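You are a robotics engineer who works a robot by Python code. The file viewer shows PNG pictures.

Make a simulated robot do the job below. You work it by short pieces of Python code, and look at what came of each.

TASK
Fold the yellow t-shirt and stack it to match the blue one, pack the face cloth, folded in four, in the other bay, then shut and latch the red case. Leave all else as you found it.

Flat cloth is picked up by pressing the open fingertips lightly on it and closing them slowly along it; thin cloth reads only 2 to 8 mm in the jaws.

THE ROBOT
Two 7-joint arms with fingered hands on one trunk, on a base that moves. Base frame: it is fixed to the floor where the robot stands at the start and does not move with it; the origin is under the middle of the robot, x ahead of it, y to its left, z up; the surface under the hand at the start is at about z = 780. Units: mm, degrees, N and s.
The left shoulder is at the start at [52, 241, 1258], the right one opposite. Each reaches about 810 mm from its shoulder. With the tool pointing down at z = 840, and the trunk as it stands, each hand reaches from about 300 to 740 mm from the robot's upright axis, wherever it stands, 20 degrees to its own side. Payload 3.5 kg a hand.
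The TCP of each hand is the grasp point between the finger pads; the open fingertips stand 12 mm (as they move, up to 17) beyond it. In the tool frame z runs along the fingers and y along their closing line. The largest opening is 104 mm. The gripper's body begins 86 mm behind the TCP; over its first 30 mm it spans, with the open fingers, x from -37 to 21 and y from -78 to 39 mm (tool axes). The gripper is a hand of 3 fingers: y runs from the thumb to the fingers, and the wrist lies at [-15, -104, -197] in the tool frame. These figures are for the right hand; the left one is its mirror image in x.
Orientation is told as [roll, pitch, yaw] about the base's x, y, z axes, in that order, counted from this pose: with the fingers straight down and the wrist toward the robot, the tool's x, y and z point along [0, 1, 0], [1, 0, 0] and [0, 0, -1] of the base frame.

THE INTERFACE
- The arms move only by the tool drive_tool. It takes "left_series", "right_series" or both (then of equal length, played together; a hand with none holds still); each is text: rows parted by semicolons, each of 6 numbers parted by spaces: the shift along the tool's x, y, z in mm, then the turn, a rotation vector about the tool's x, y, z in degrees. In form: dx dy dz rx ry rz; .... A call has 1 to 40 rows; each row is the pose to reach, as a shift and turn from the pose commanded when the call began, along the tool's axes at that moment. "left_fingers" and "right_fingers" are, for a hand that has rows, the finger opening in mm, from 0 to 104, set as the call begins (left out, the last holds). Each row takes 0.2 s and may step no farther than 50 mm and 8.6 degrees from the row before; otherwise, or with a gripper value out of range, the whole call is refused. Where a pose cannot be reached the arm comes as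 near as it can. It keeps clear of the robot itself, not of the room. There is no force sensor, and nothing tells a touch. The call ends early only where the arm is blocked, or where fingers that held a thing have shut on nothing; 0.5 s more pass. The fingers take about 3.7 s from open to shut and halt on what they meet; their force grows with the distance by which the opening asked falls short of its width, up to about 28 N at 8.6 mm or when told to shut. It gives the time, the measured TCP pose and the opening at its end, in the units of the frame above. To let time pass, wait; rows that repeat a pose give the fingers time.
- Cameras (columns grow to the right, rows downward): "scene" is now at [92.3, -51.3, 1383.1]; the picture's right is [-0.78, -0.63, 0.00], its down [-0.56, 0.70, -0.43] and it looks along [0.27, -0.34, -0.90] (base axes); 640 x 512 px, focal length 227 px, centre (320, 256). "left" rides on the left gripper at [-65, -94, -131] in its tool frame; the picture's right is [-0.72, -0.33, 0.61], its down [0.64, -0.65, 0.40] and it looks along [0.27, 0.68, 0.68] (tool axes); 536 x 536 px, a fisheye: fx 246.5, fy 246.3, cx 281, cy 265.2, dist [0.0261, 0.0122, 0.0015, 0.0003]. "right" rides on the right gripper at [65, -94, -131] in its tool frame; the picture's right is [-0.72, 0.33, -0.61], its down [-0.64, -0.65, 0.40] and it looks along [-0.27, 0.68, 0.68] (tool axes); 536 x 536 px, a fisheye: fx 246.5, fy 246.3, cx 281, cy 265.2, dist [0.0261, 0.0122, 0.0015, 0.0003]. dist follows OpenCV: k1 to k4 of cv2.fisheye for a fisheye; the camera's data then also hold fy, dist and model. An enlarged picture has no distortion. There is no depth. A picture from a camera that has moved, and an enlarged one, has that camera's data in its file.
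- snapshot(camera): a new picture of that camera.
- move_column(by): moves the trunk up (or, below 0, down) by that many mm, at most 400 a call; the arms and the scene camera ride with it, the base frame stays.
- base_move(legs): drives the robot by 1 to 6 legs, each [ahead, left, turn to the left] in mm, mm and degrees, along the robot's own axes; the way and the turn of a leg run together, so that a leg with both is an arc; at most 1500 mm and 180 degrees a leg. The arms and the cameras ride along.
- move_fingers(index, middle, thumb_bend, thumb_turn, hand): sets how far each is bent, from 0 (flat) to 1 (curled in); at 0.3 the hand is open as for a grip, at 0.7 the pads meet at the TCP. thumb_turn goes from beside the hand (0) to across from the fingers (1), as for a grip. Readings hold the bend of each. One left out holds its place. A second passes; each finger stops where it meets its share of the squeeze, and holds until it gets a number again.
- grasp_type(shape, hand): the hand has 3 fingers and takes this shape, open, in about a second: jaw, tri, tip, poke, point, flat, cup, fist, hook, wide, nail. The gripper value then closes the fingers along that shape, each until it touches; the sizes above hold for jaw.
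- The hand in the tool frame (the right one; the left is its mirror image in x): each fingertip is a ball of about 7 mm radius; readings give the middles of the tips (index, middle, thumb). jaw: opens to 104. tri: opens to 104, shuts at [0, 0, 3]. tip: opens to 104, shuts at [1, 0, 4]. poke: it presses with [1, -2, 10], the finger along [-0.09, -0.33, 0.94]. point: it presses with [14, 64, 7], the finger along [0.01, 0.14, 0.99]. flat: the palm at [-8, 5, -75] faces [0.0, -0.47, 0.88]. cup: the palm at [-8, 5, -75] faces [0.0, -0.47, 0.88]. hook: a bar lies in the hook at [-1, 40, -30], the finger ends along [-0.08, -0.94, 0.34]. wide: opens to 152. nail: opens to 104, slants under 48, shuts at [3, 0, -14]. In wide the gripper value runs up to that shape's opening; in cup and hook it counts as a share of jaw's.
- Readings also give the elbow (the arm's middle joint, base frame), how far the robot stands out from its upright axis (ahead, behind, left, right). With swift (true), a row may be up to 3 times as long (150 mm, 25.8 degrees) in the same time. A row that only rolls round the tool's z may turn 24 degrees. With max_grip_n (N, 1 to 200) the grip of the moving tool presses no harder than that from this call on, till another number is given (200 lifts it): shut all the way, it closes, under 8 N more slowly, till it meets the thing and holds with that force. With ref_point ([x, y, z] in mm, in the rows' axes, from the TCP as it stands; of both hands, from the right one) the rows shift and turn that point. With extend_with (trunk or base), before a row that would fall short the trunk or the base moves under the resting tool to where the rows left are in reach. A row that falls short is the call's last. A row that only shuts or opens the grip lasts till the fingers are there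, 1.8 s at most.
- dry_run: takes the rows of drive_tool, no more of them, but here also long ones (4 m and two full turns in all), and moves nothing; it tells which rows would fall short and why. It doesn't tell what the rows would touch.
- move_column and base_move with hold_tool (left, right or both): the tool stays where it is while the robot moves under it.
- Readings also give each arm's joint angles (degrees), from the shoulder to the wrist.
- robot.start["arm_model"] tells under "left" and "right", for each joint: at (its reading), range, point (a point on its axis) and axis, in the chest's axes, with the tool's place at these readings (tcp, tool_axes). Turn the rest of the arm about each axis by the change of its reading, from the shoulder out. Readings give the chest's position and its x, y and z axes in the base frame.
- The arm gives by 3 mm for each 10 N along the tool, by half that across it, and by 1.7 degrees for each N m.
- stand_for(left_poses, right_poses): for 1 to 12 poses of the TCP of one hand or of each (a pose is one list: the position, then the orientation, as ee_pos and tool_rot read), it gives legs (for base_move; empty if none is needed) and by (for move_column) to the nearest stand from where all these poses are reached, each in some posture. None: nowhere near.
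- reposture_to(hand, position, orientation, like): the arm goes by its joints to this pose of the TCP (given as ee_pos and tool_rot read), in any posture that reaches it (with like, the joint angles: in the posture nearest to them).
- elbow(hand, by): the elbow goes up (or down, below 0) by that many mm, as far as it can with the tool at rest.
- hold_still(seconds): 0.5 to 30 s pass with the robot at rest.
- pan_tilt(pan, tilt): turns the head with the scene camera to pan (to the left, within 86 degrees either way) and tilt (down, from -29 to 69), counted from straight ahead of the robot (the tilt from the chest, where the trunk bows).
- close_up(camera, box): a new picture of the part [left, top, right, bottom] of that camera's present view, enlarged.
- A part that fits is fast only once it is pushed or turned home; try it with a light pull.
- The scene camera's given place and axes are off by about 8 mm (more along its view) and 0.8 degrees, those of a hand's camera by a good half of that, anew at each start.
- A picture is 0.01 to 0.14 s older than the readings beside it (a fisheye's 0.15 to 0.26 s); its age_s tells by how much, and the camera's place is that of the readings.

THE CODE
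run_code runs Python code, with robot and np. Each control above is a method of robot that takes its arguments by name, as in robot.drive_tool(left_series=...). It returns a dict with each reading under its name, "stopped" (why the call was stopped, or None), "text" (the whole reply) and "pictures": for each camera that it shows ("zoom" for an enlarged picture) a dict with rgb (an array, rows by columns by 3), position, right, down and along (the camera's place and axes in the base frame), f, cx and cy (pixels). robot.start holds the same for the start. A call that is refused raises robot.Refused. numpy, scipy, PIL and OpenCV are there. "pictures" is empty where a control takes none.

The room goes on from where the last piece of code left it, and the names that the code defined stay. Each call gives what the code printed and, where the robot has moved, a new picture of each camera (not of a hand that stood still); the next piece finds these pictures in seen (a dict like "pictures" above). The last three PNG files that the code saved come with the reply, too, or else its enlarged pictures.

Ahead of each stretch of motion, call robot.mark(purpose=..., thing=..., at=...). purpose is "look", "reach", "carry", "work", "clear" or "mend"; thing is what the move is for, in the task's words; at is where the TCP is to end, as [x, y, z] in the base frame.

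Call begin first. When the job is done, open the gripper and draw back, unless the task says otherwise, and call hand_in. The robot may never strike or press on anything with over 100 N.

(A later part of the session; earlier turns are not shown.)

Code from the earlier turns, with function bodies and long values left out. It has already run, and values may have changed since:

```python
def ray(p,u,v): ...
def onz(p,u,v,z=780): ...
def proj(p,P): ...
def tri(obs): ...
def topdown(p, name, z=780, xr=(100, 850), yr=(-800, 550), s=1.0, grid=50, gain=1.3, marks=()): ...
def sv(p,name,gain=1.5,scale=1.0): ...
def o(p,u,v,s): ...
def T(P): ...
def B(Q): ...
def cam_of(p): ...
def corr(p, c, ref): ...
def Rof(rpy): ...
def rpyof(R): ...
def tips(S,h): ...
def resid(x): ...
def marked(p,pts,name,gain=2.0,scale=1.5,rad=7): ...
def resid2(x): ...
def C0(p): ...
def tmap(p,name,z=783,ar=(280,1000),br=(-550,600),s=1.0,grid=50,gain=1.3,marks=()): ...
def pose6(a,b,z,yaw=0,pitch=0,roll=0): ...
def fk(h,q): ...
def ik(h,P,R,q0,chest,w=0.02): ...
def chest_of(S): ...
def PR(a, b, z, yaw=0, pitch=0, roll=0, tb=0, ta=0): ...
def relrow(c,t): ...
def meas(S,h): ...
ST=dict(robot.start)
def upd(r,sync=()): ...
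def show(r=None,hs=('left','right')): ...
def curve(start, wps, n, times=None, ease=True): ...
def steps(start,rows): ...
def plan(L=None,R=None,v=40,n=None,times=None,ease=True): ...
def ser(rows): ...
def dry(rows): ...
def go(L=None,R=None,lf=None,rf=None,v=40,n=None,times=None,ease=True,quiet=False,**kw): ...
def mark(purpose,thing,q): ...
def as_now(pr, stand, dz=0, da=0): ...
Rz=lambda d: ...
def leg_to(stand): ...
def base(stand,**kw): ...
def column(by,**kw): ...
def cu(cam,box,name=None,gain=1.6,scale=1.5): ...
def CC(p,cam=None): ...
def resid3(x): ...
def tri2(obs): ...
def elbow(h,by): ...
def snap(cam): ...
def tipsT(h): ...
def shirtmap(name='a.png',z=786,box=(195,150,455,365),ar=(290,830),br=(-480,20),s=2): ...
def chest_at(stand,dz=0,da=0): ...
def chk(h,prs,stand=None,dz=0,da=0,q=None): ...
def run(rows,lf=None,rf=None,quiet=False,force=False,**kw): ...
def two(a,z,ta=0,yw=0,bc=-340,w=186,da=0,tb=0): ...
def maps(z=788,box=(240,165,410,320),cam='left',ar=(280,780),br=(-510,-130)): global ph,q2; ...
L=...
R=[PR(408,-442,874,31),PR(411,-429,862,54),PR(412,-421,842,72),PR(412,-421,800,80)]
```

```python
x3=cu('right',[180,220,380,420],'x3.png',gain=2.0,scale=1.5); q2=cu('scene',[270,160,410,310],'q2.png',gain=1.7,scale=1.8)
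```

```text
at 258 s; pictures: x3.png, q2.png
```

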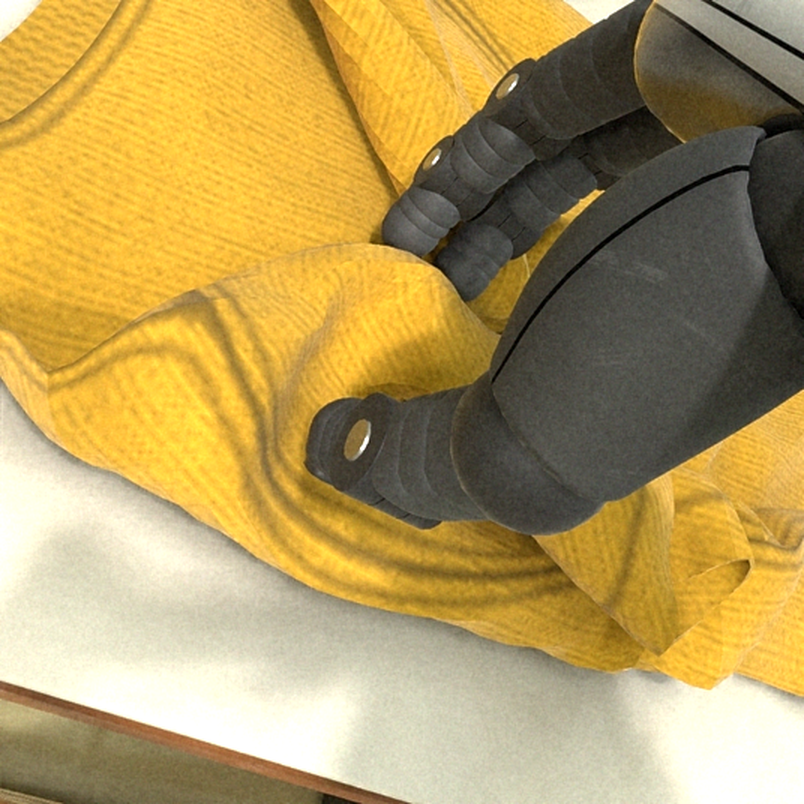

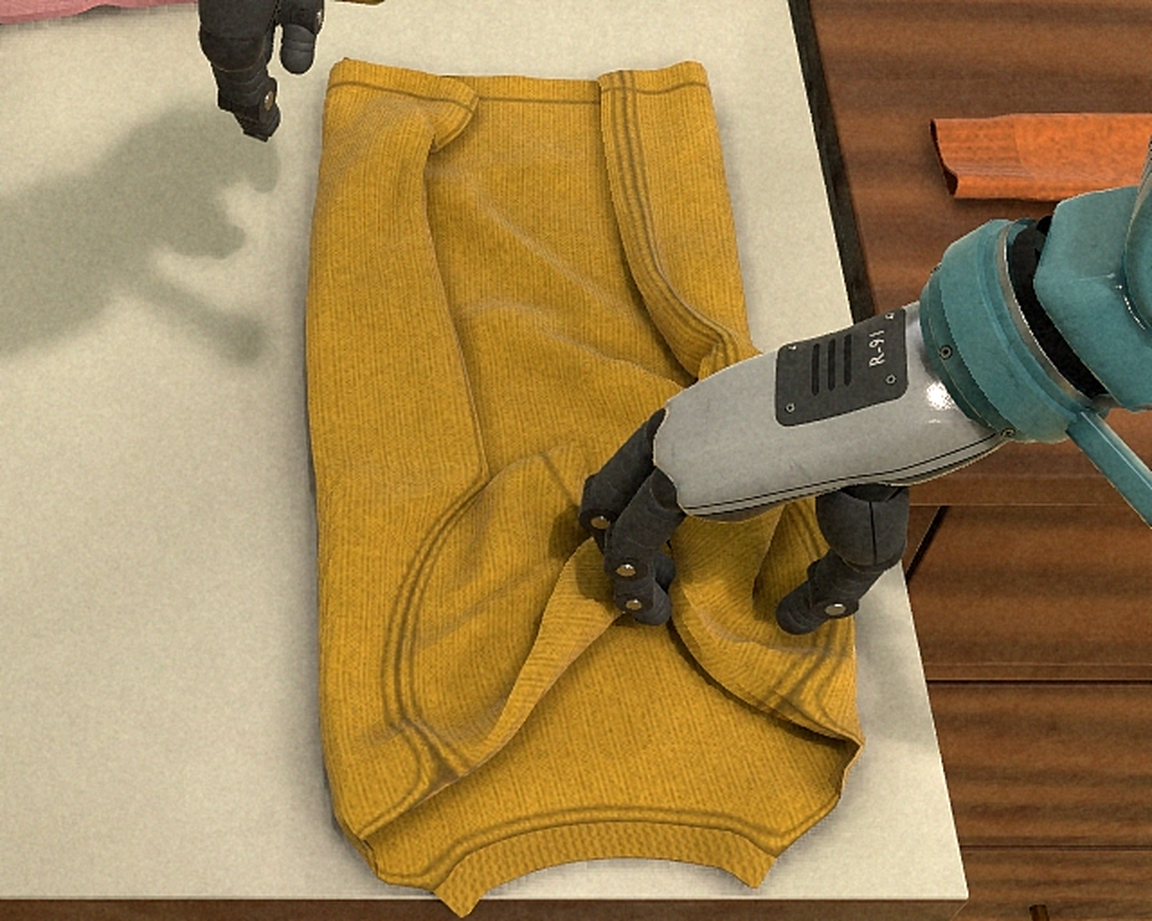

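```python
go(None,[PR(408,-404,799,80)],rf=0,n=8,ease=False)
go(None,[PR(408,-396,826,80),PR(410,-382,830,80),PR(412,-370,814,80)],n=6)
print(ST['right_fingertips'])
```

```text
right tcp [ 407.7 -404.3  799.6] err [-0.3 -0.3  0.6] rpyT [ 0.1 -0.1 79.8] w 0.0 elbow [ 283.3 -755.7 1055. ] q [90, 45, -97, 113, 85, -43, -15]
t 260.4 base [ -41.2 -323. ] -0.1 chest [  37.2 -320.3 1113. ] travel [-207.0, 547.0]
right tcp [ 411.5 -370.4  814.3] err [-0.5 -0.4  0.3] rpyT [ 0.2 -0.1 79.8] w 0.0 elbow [ 303.1 -731.  1061. ] q [92, 40, -96, 112, 84, -44, -9]
t 262.0 base [ -41.2 -323. ] -0.1 chest [  37.6 -320.3 1112.3] travel [-207.0, 547.0]
[[5.9, 3.3, 4.3], [-11.0, 1.9, 5.8], [0.4, -7.8, 3.6]]
at 262 s; pictures: scene, right
```

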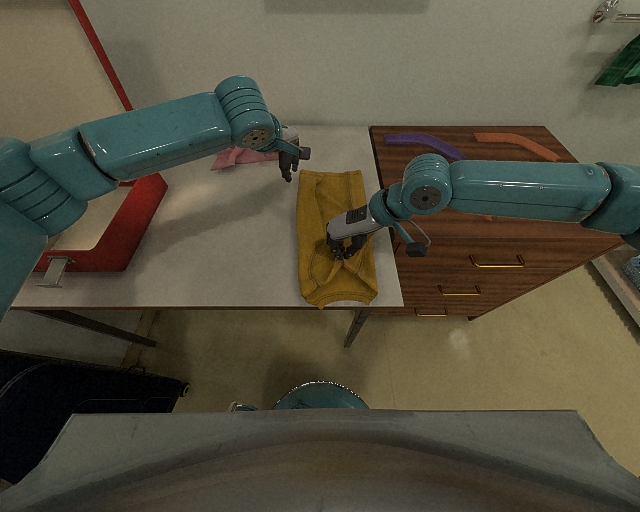

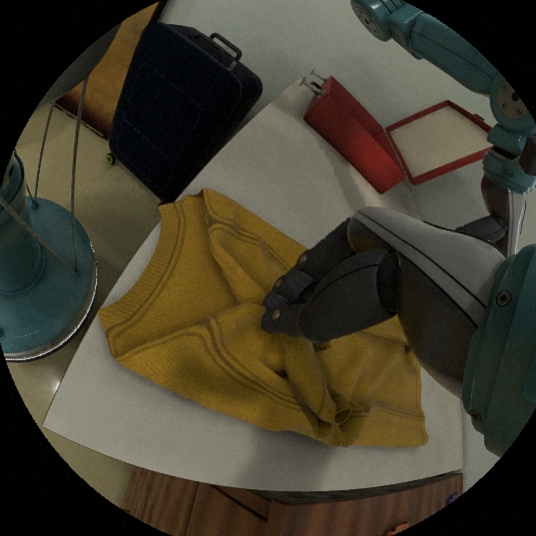

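```python
maps(z=790,box=(250,160,410,320),cam='right')
```

```text
at 262 s; pictures: q2.png, a.png, b.png
```

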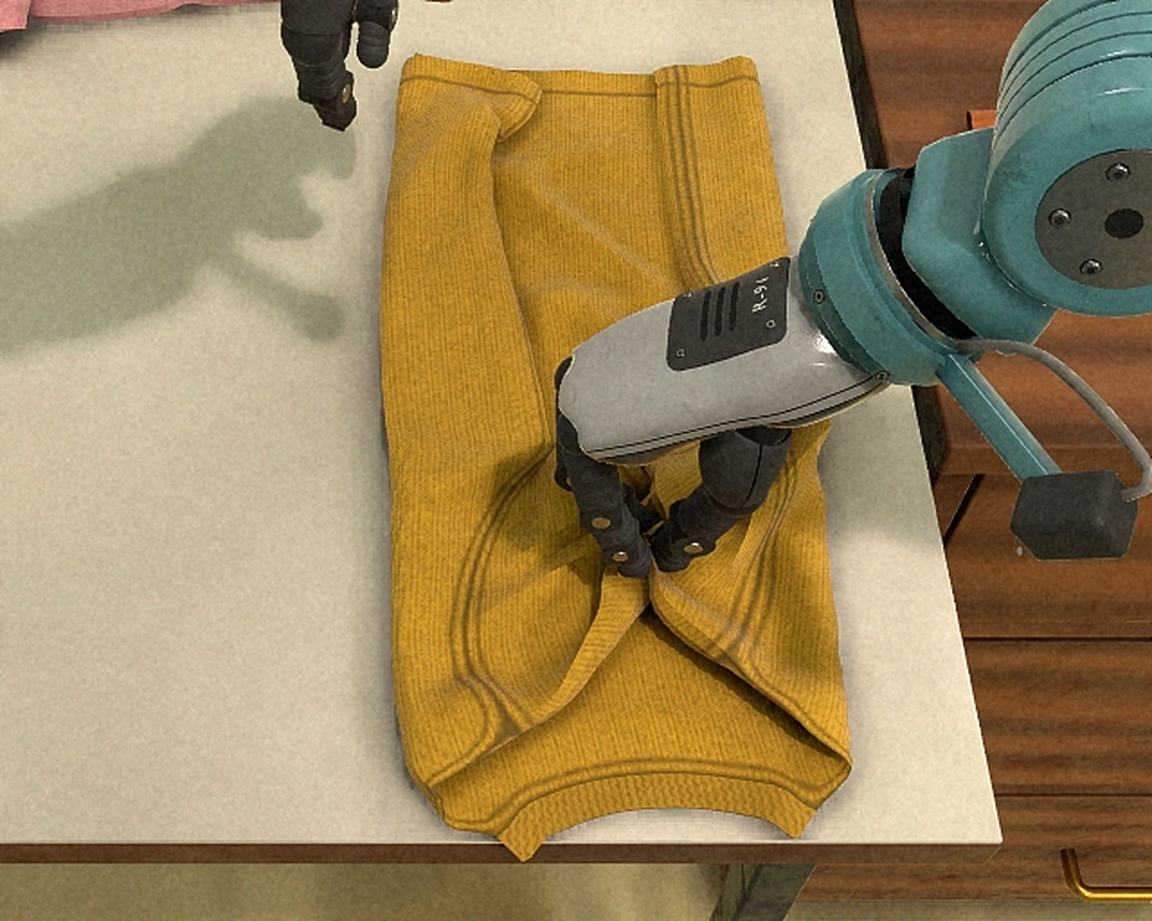

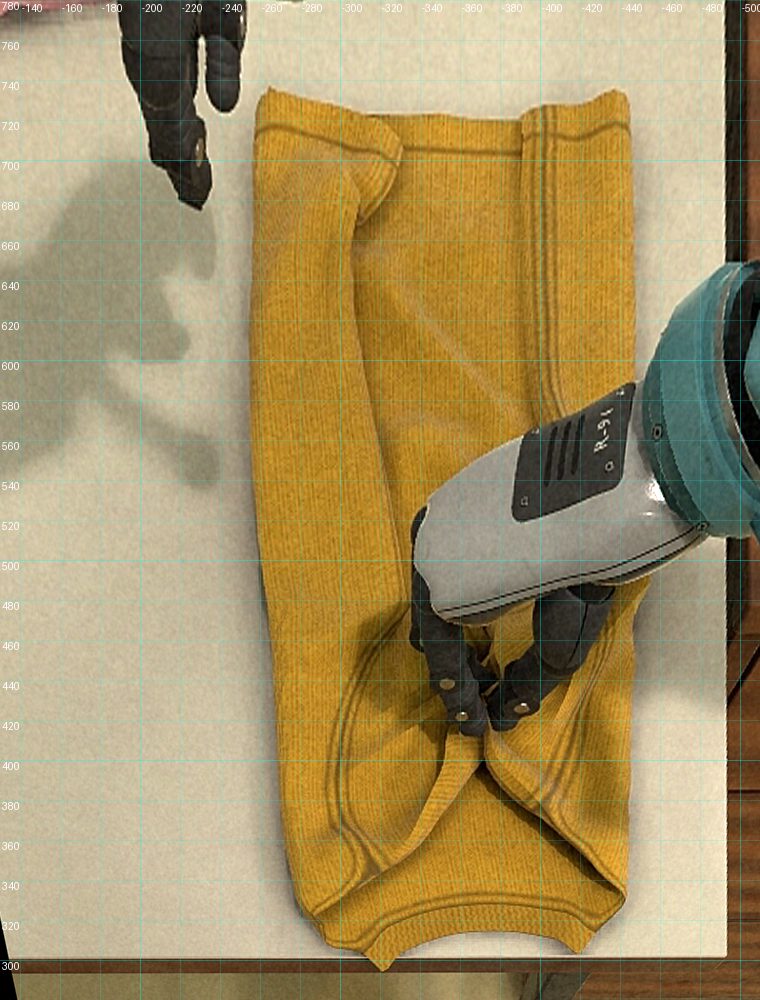

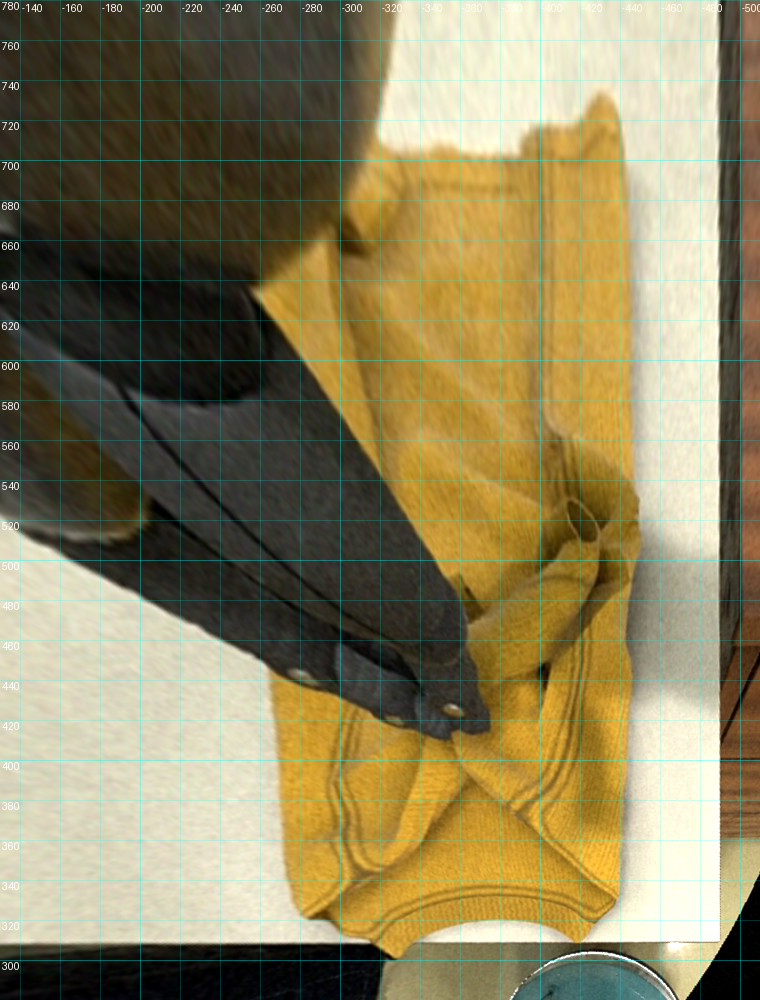

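```python
go(None,[PR(413,-362,811,80),PR(413,-362,822,80)],rf=20,n=5,times=[3.5,5],ease=False)
r=column(38)
mark('mend','yellow t-shirt',(337,-294,793))
L=[PR(420,-262,900,-22),PR(345,-290,850,-25)]; R=[PR(390,-400,875,50),PR(352,-432,850,18)]
chk('left',L+[PR(337,-294,793,-25)]); chk('right',R+[PR(344,-430,793,18)])
rows=plan(L,R,v=40); dry(rows)
```

```text
right tcp [ 412.  -361.9  822. ] err [-1.   0.1  0. ] rpyT [ 0.2 -0.1 79.8] w 19.9 elbow [ 307.7 -725.5 1063. ] q [93, 38, -96, 111, 84, -45, -8]
t 263.4 base [ -41.2 -323. ] -0.1 chest [  37.4 -320.3 1112.4] travel [-207.0, 547.0]
left tcp [ 599.4 -250.   923. ] err [0. 0. 0.] rpyT [  1.   -4.9 -12. ] w 20.4 elbow [ 308.3  -16.1 1017. ] q [70, 16, -53, 87, 30, -81, 38]
right tcp [ 412.6 -361.9  860.2] err [0. 0. 0.] rpyT [ 0.3 -0.1 79.8] w 20.0 elbow [ 275.6 -712.1 1026. ] q [70, 35, -70, 108, 77, -63, -15]
t 264.5 base [ -41.1 -323. ] -0.1 chest [  23.4 -320.1 1151.6] travel [-245.0, 509.0]
chest axes [[0.944, -0.2795, -0.1752], [0.2839, 0.9588, -0.0001], [0.168, -0.0497, 0.9845]]
   left err 0.0 q [58, 26, -56, 125, 33, -97, 49] elbow [263.2  33.3 973.3] wrist [ 328.9 -208.9 1097.3] cam [ 308.5 -287.1 1031. ]
   left err 0.0 q [50, 25, -66, 134, 20, -98, 55] elbow [233.9  24.  936.8] wrist [ 256.8 -232.2 1047.3] cam [ 232.3 -309.2  981. ]
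   left err 0.0 q [44, 27, -72, 129, 12, -89, 56] elbow [208.7  31.8 920.2] wrist [ 248.8 -236.2  990.3] cam [ 224.3 -313.2  924. ]
   right err 0.0 q [62, 43, -64, 127, 52, -71, 26] elbow [ 239.9 -746.  1011.3] wrist [ 334.4 -489.6 1072.2] cam [ 279.8 -430.2 1006. ]
   right err 0.0 q [50, 42, -64, 141, 24, -92, 60] elbow [ 206.9 -742.7  969.7] wrist [ 257.4 -478.6 1047.2] cam [ 242.5 -399.2  981. ]
   right err 0.0 q [43, 43, -69, 136, 14, -84, 61] elbow [ 182.1 -745.6  952.5] wrist [ 249.4 -476.5  990.2] cam [ 234.5 -397.2  924. ]
every row is in reach
left fingertips at the last pose, as now bent (base frame): [[257.0, -392.0, 846.0], [269.0, -379.0, 846.0], [235.0, -364.0, 847.0]]
right fingertips at the last pose, as now bent (base frame): [[232.0, -508.0, 846.0], [232.0, -525.0, 846.0], [197.0, -515.0, 847.0]]
at 264 s; pictures: scene, right, left
```

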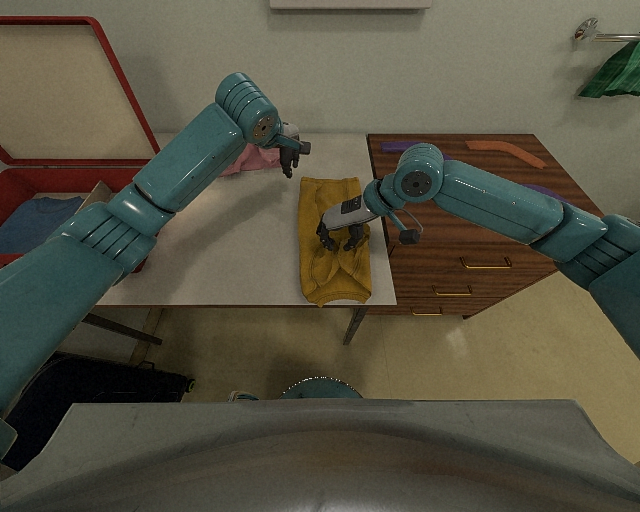

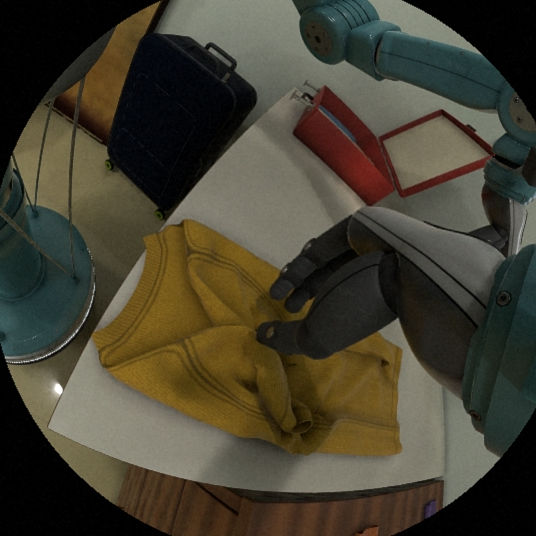

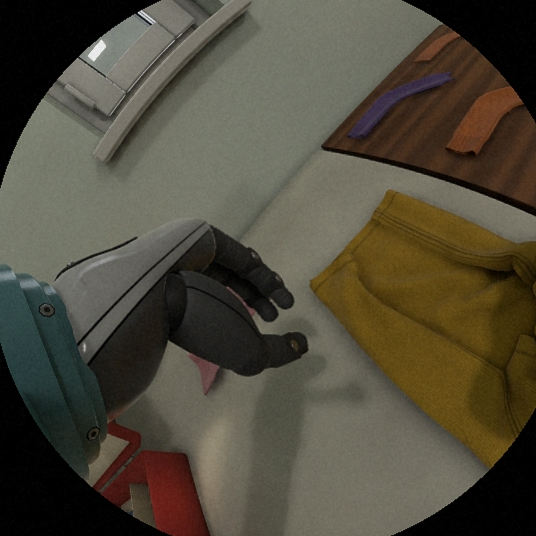

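```python
maps(z=788,box=(260,160,410,320),cam=None)
run(rows,lf=31,rf=31)
```

```text
left tcp [ 345.2 -290.3  850.4] err [ 0.2 -0.3  0.4] rpyT [  0.   0. -25.] w 29.4 elbow [232.3  22.  933. ] q [49, 24, -66, 134, 20, -98, 54]
right tcp [ 352.1 -432.2  850.5] err [ 0.1 -0.2  0.5] rpyT [-0.1 -0.3 18.4] w 29.5 elbow [ 215.8 -749.6  985. ] q [54, 44, -69, 141, 25, -90, 63]
t 267.0 base [ -41.2 -323. ] -0.1 chest [  23.7 -320.2 1150.7] travel [-245.0, 509.0]
at 267 s; pictures: scene, right, left, q2.png, a.png
```

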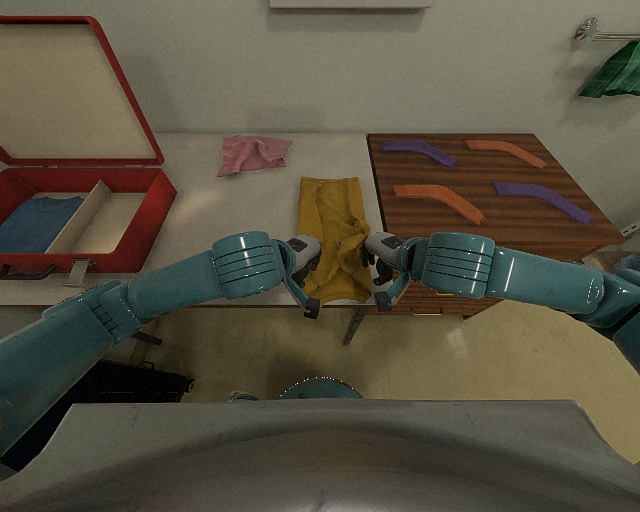

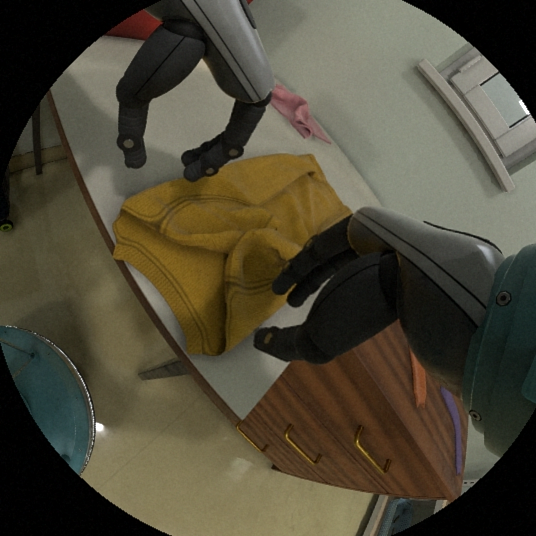

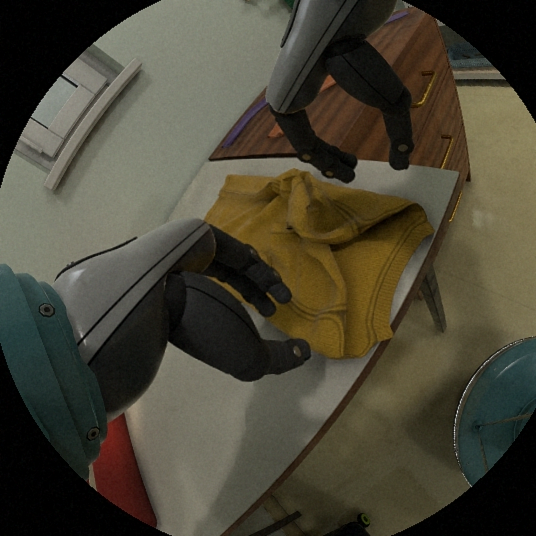

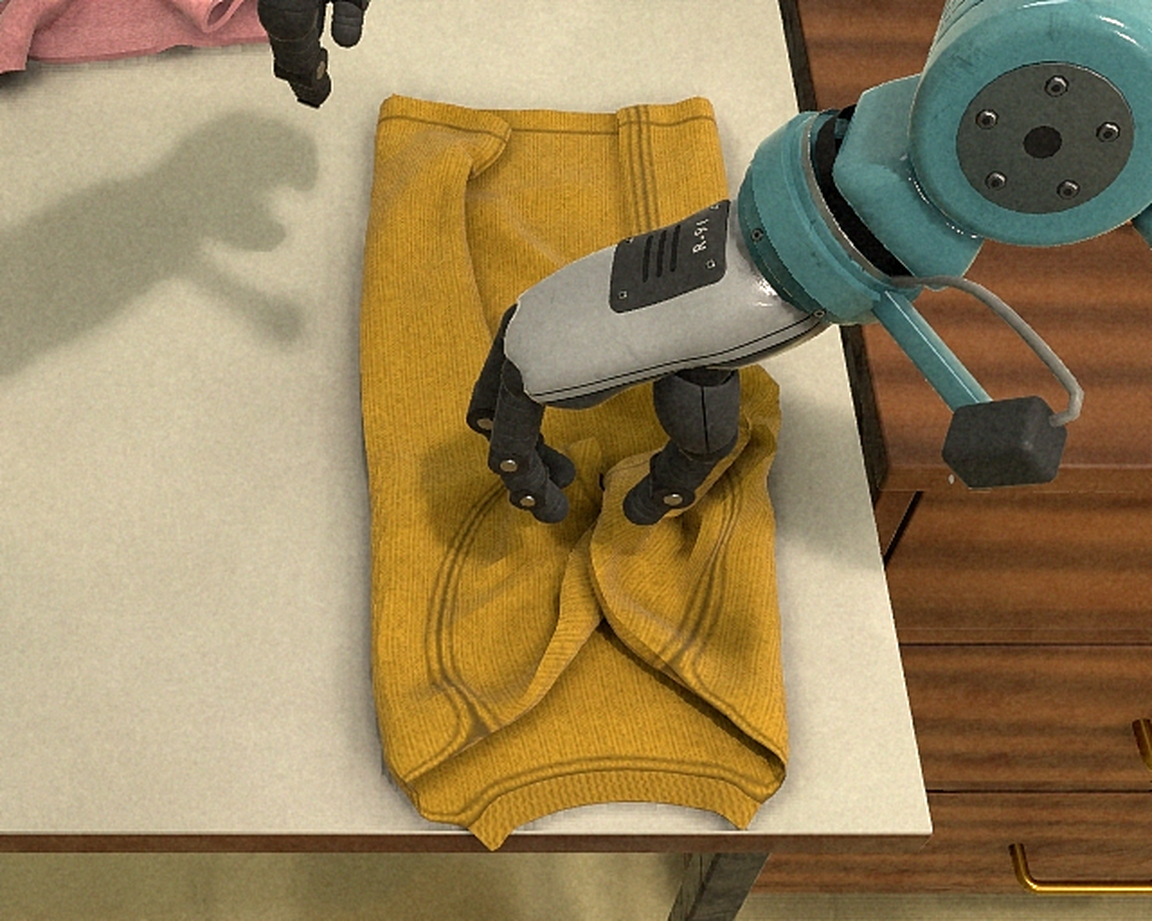

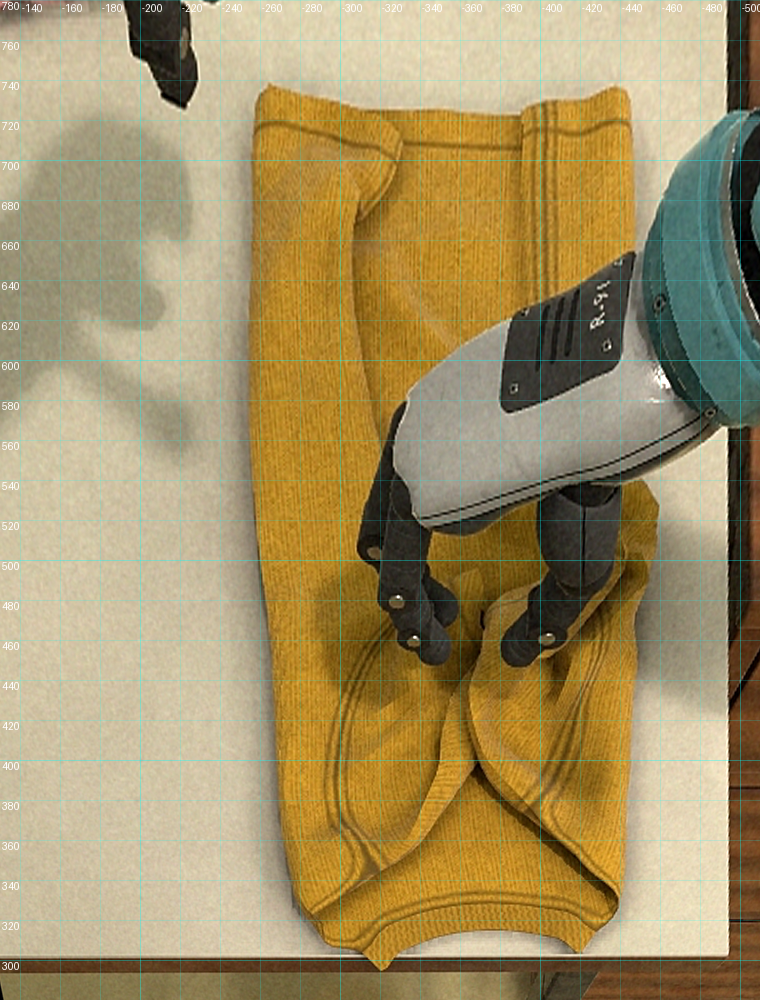

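```python
pl=snap('left'); pr_=snap('right')
tmap(pl,'a.png',z=786,ar=(280,420),br=(-470,-250),s=4.5,grid=10,gain=2.0)
tmap(pr_,'b.png',z=786,ar=(280,420),br=(-470,-250),s=4.5,grid=10,gain=2.0)
x1=cu('left',[290,180,460,370],'x1.png',gain=2.0,scale=1.6)
```

```text
at 267 s; pictures: a.png, b.png, x1.png
```

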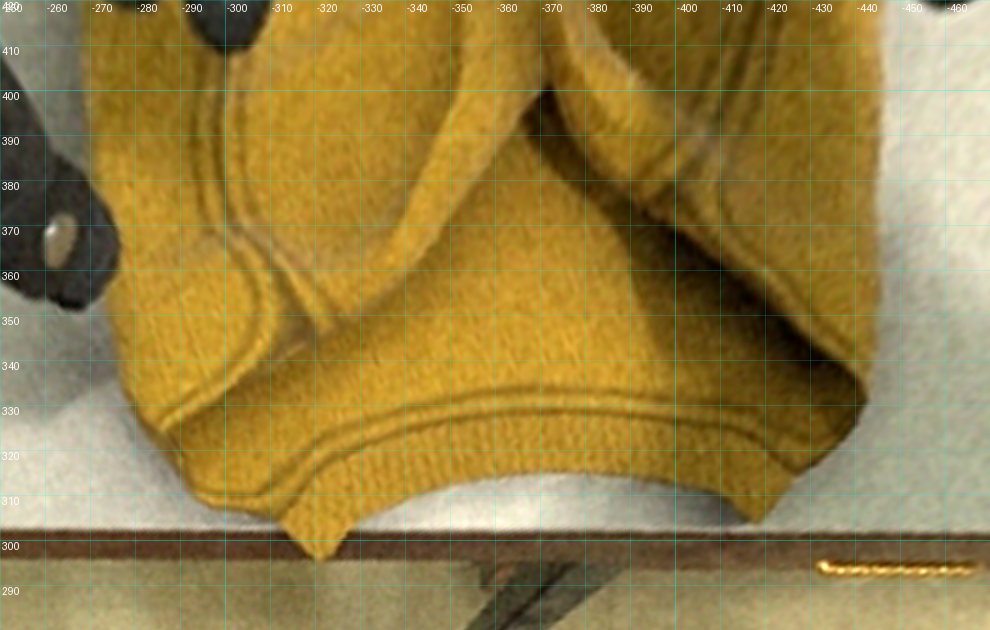

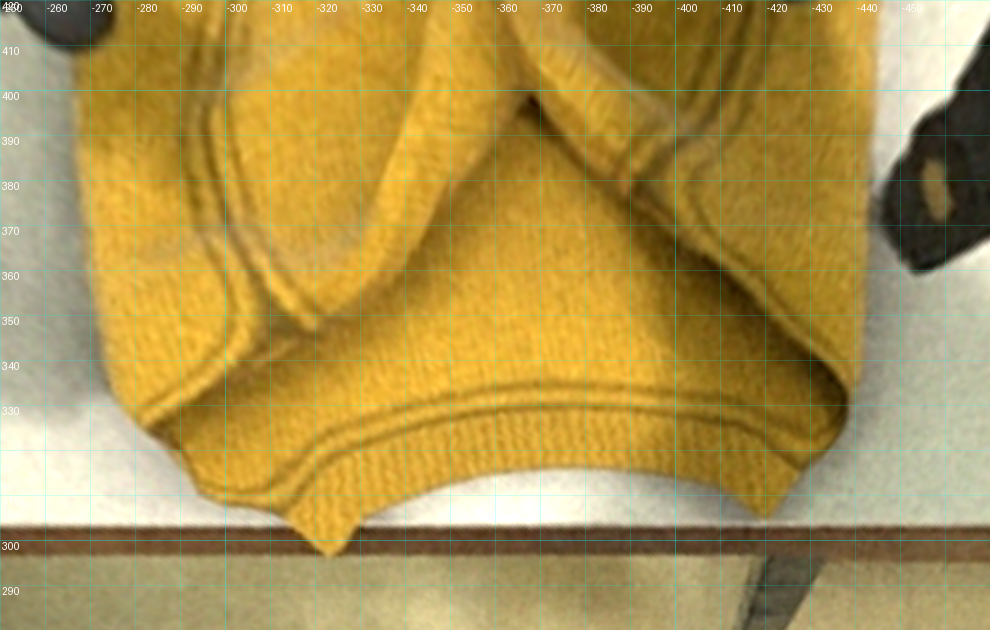

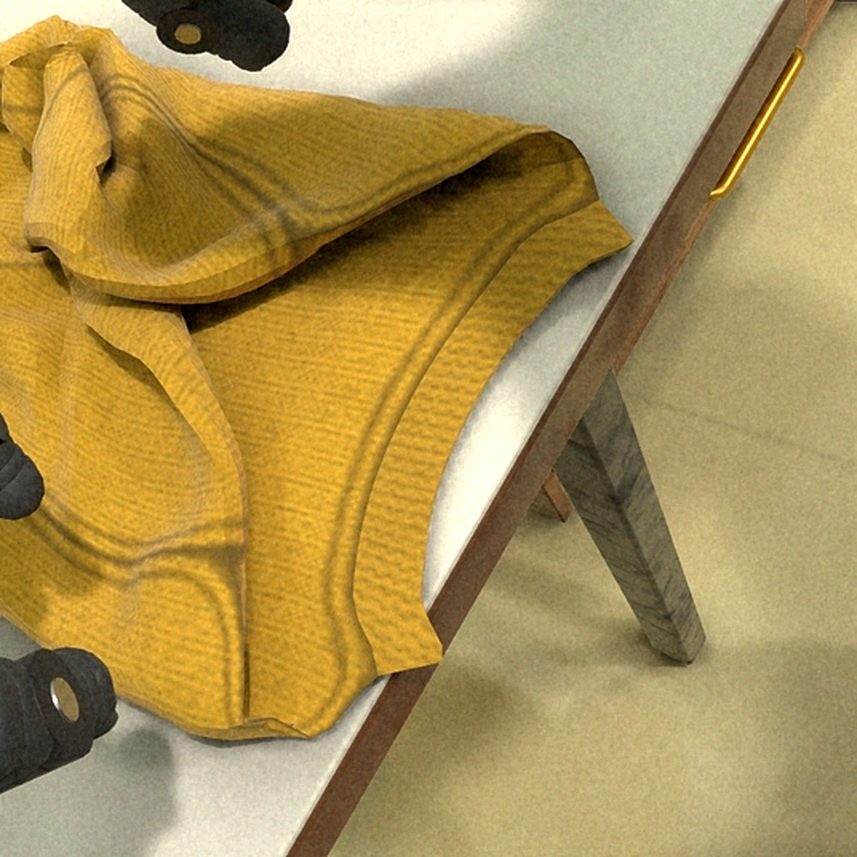

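```python
go([PR(335,-293,792,-25)],[PR(343,-433,792,18)],n=4)
print(tipsT('left'),tipsT('right'))
go([PR(346,-298,792,-25)],[PR(354,-429.5,792,18)],lf=0,rf=0,n=6,ease=False)
go([PR(352,-297,825,-24)],[PR(359,-430,825,18)],n=3)
print(ST['left_fingertips'],ST['right_fingertips'])
```

```text
left tcp [ 335.4 -292.9  794.9] err [0.4 0.1 2.9] rpyT [  0.1  -0.3 -25. ] w 29.6 elbow [206.4  31.9 918.1] q [44, 27, -72, 130, 11, -89, 55]
right tcp [ 343.7 -433.   794.5] err [ 0.7 -0.   2.5] rpyT [-0.1 -0.7 18.4] w 29.8 elbow [ 189.7 -753.1  965. ] q [47, 45, -73, 136, 14, -82, 64]
t 268.1 base [ -41.2 -323. ] -0.1 chest [  22.8 -320.2 1151.2] travel [-245.0, 509.0]
[[ 352.6 -307.3  791.1]
 [ 360.4 -291.6  791.4]
 [ 314.3 -283.4  791.2]] [[ 362.9 -420.8  790.5]
 [ 369.  -436.6  791.1]
 [ 322.4 -440.   791.2]]
left tcp [ 346.6 -299.   795.6] err [ 0.6 -1.   3.6] rpyT [ -0.1  -0.3 -25. ] w 0.0 elbow [212.3  26.4 919. ] q [45, 26, -71, 127, 12, -88, 54]
right tcp [ 354.8 -429.8  795.3] err [ 0.8 -0.3  3.3] rpyT [ 0.  -0.8 18.4] w 0.0 elbow [ 194.9 -749.5  965. ] q [48, 44, -72, 134, 16, -81, 63]
t 269.8 base [ -41.2 -323. ] -0.1 chest [  22.8 -320.3 1151. ] travel [-245.0, 509.0]
left tcp [ 352.3 -297.2  825.4] err [ 0.3 -0.2  0.4] rpyT [  0.    0.  -24.2] w 0.0 elbow [225.9  18.9 926. ] q [48, 24, -68, 130, 16, -94, 54]
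right tcp [ 359.1 -430.4  825. ] err [ 0.1 -0.4  0. ] rpyT [ 0.  -0.4 18.3] w 0.0 elbow [ 210.4 -749.1  978. ] q [52, 44, -71, 137, 22, -86, 63]
t 270.8 base [ -41.2 -323. ] -0.1 chest [  23.7 -320.2 1150.2] travel [-245.0, 509.0]
[[-7.3, 4.1, 5.4], [11.9, -2.0, 1.0], [0.8, -3.8, 3.1]] [[8.3, 7.3, 5.0], [-11.5, -1.3, 0.5], [-1.4, -3.9, 3.6]]
at 271 s; pictures: scene, right, left
```

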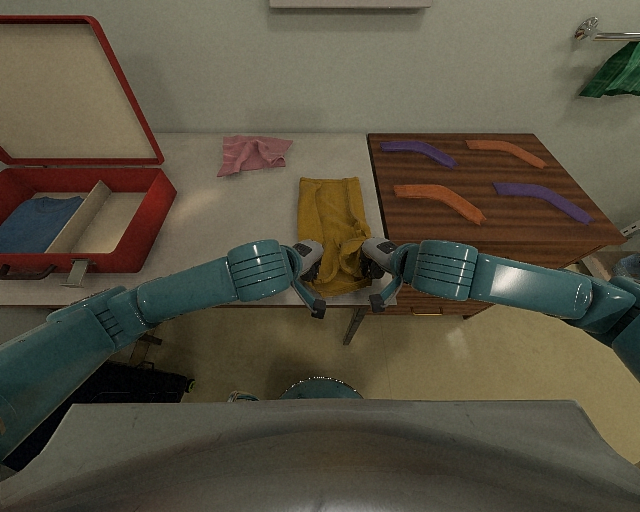

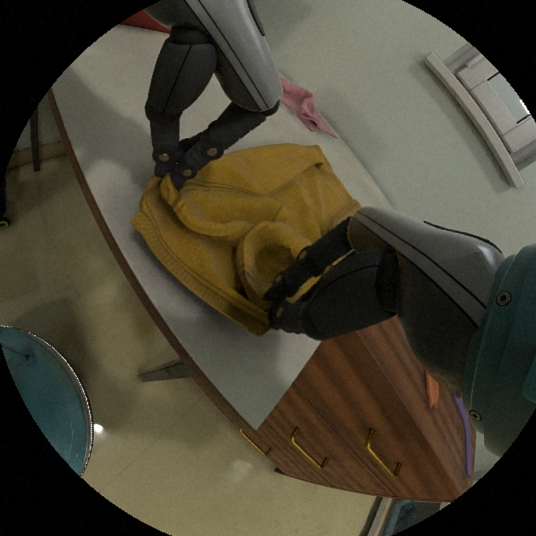

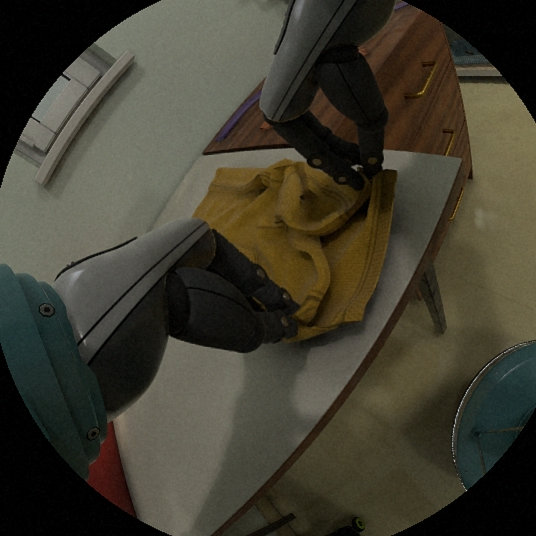

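```python
x1=cu('left',[240,130,480,400],'x1.png',gain=2.0,scale=1.7); x3=cu('right',[80,130,320,400],'x3.png',gain=2.0,scale=1.7); q2=cu('scene',[270,165,400,315],'q2.png',gain=1.7,scale=1.8)
```

```text
at 271 s; pictures: x1.png, x3.png, q2.png
```

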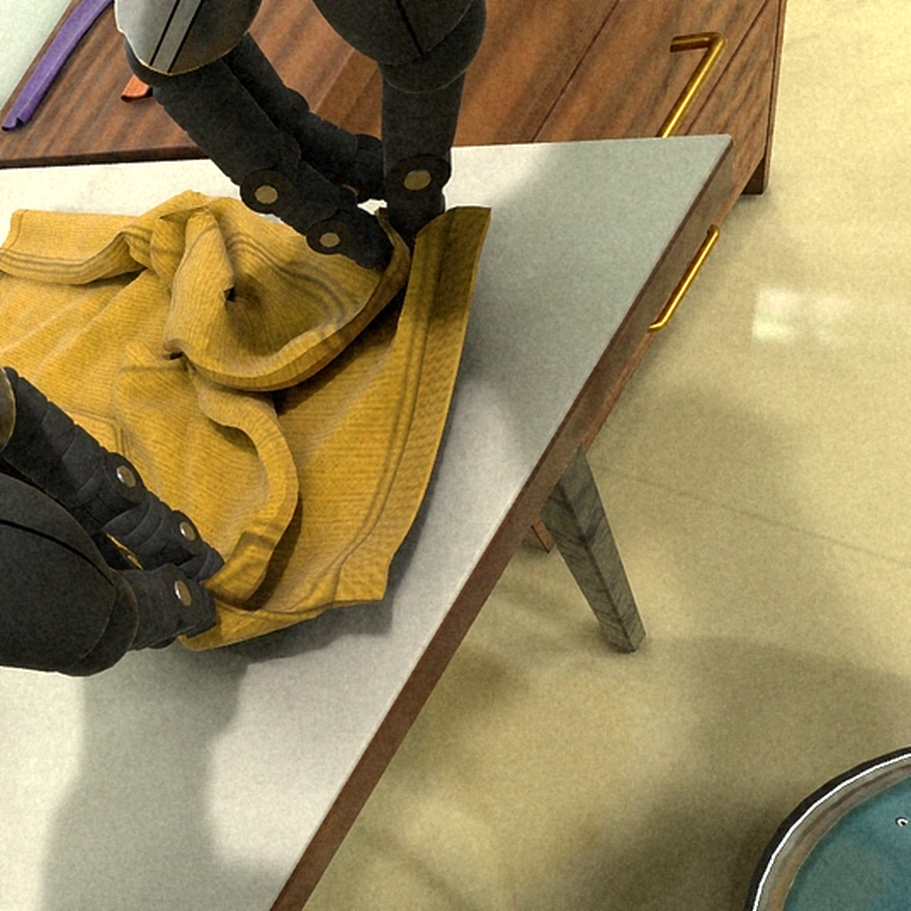

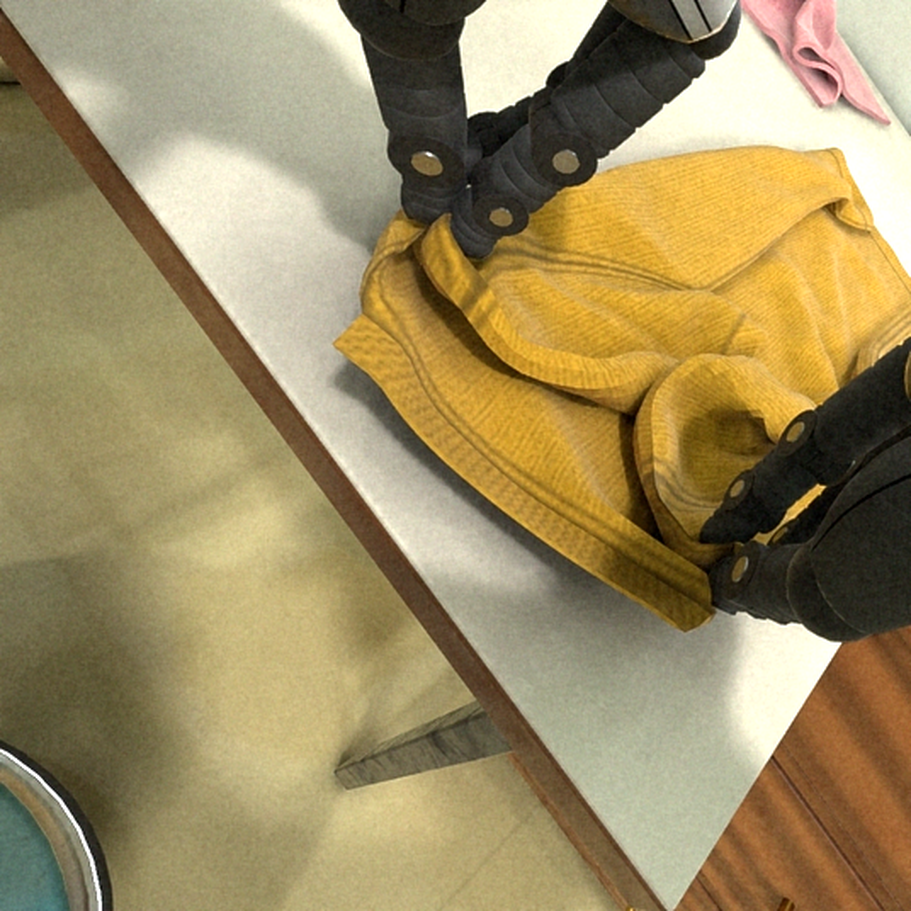

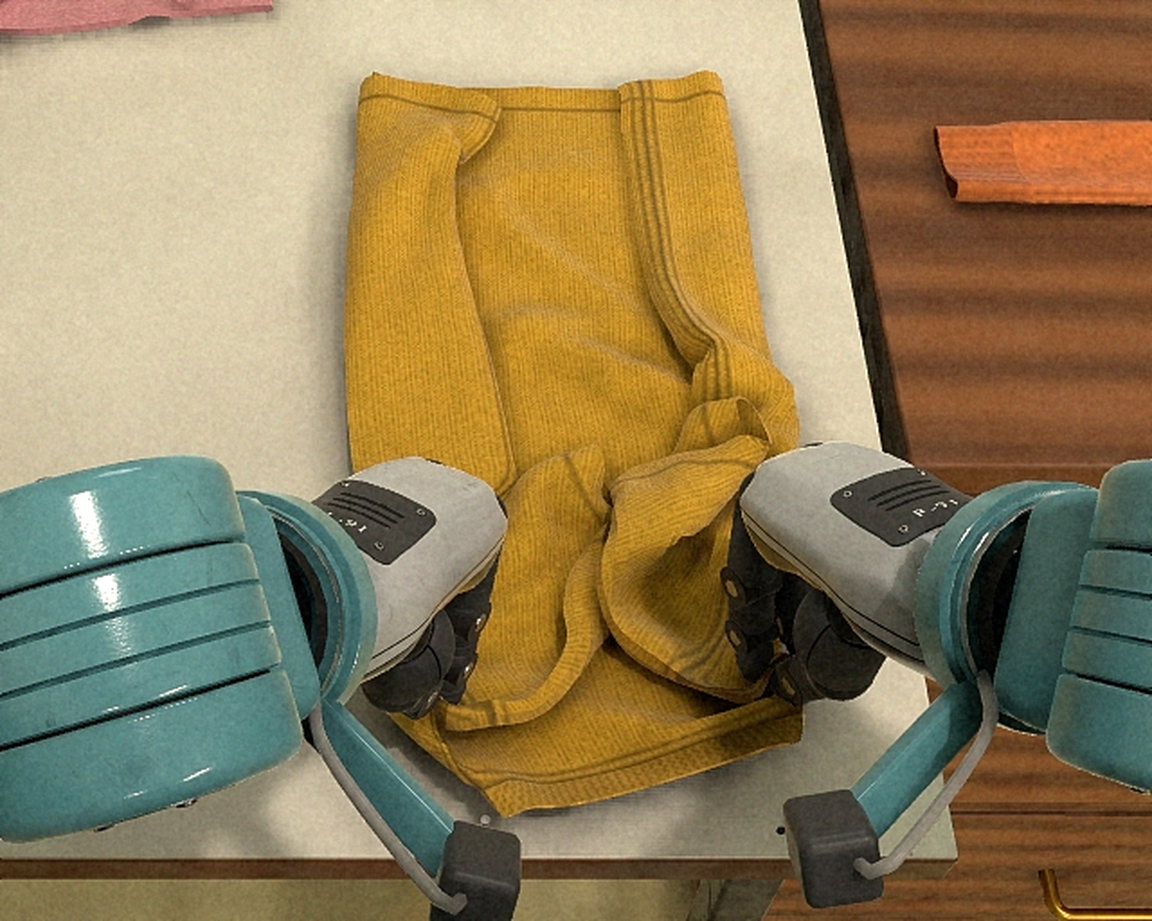

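```python
go([PR(345,-297,802,-24,pitch=-3)],[PR(353,-430,802,18,pitch=-3)],n=3,quiet=True)
go([PR(339,-297,801,-24,pitch=-6)],[PR(347,-429,801,18,pitch=-6)],lf=30,rf=30,n=5,ease=False)
print(tipsT('left'),tipsT('right'))
```

```text
left tcp [ 339.2 -297.1  801.1] err [ 0.2 -0.1  0.1] rpyT [  0.1  -5.9 -23.9] w 30.9 elbow [197.3  34.5 912. ] q [42, 27, -72, 132, 4, -88, 57]
right tcp [ 346.8 -430.   801. ] err [-0.2 -1.   0. ] rpyT [-0.6 -6.3 18.4] w 30.7 elbow [ 182.3 -756.4  962. ] q [45, 46, -75, 138, 6, -81, 66]
t 273.3 base [ -41.2 -323. ] -0.1 chest [  23.6 -320.3 1150.3] travel [-245.0, 509.0]
[[ 357.5 -311.3  799.9]
 [ 364.2 -296.4  799.5]
 [ 318.8 -288.5  795.9]] [[ 366.1 -417.1  799.6]
 [ 371.5 -433.1  800. ]
 [ 325.4 -436.9  795. ]]
at 273 s; pictures: scene, right, left
```

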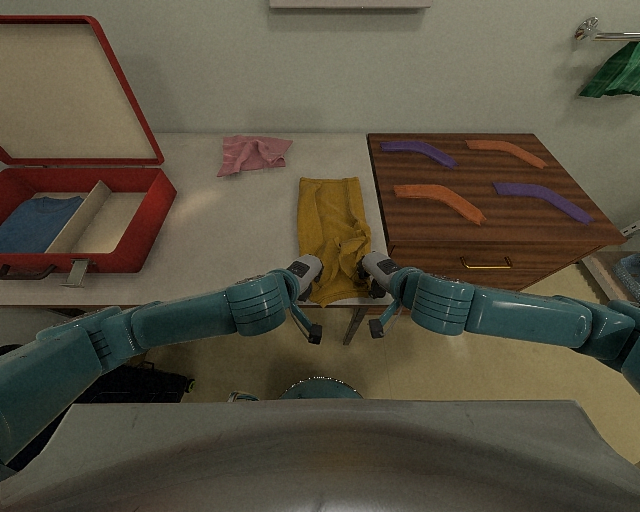

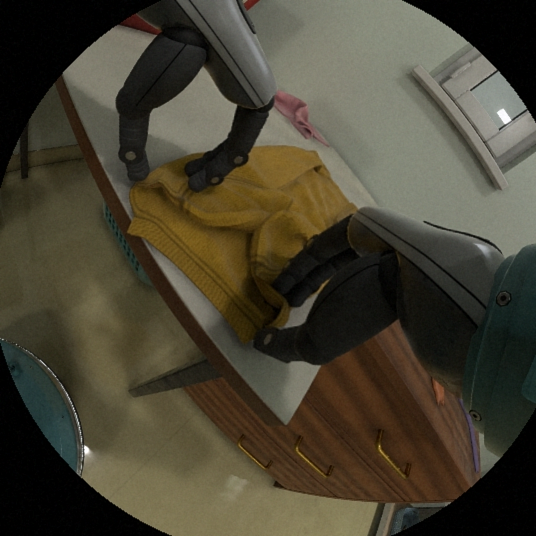

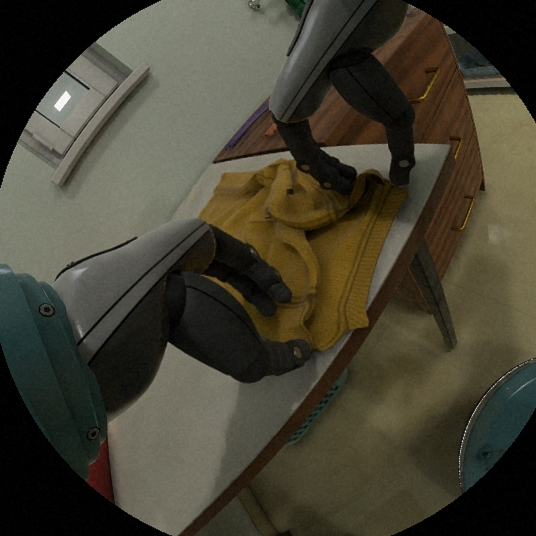

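```python
x1=cu('left',[240,130,480,400],'x1.png',gain=2.0,scale=1.7); x3=cu('right',[80,130,320,400],'x3.png',gain=2.0,scale=1.7)
pl=snap('left'); pr_=snap('right')
A=tmap(pl,None,z=785,ar=(290,400),br=(-470,-250),s=4.5,grid=10,gain=2.0); 
tmap(pl,'a.png',z=785,ar=(290,400),br=(-470,-250),s=4.5,grid=10,gain=2.0,marks=list(tipsT('left'))+list(tipsT('right')))
```

```text
at 273 s; pictures: x1.png, x3.png, a.png
```

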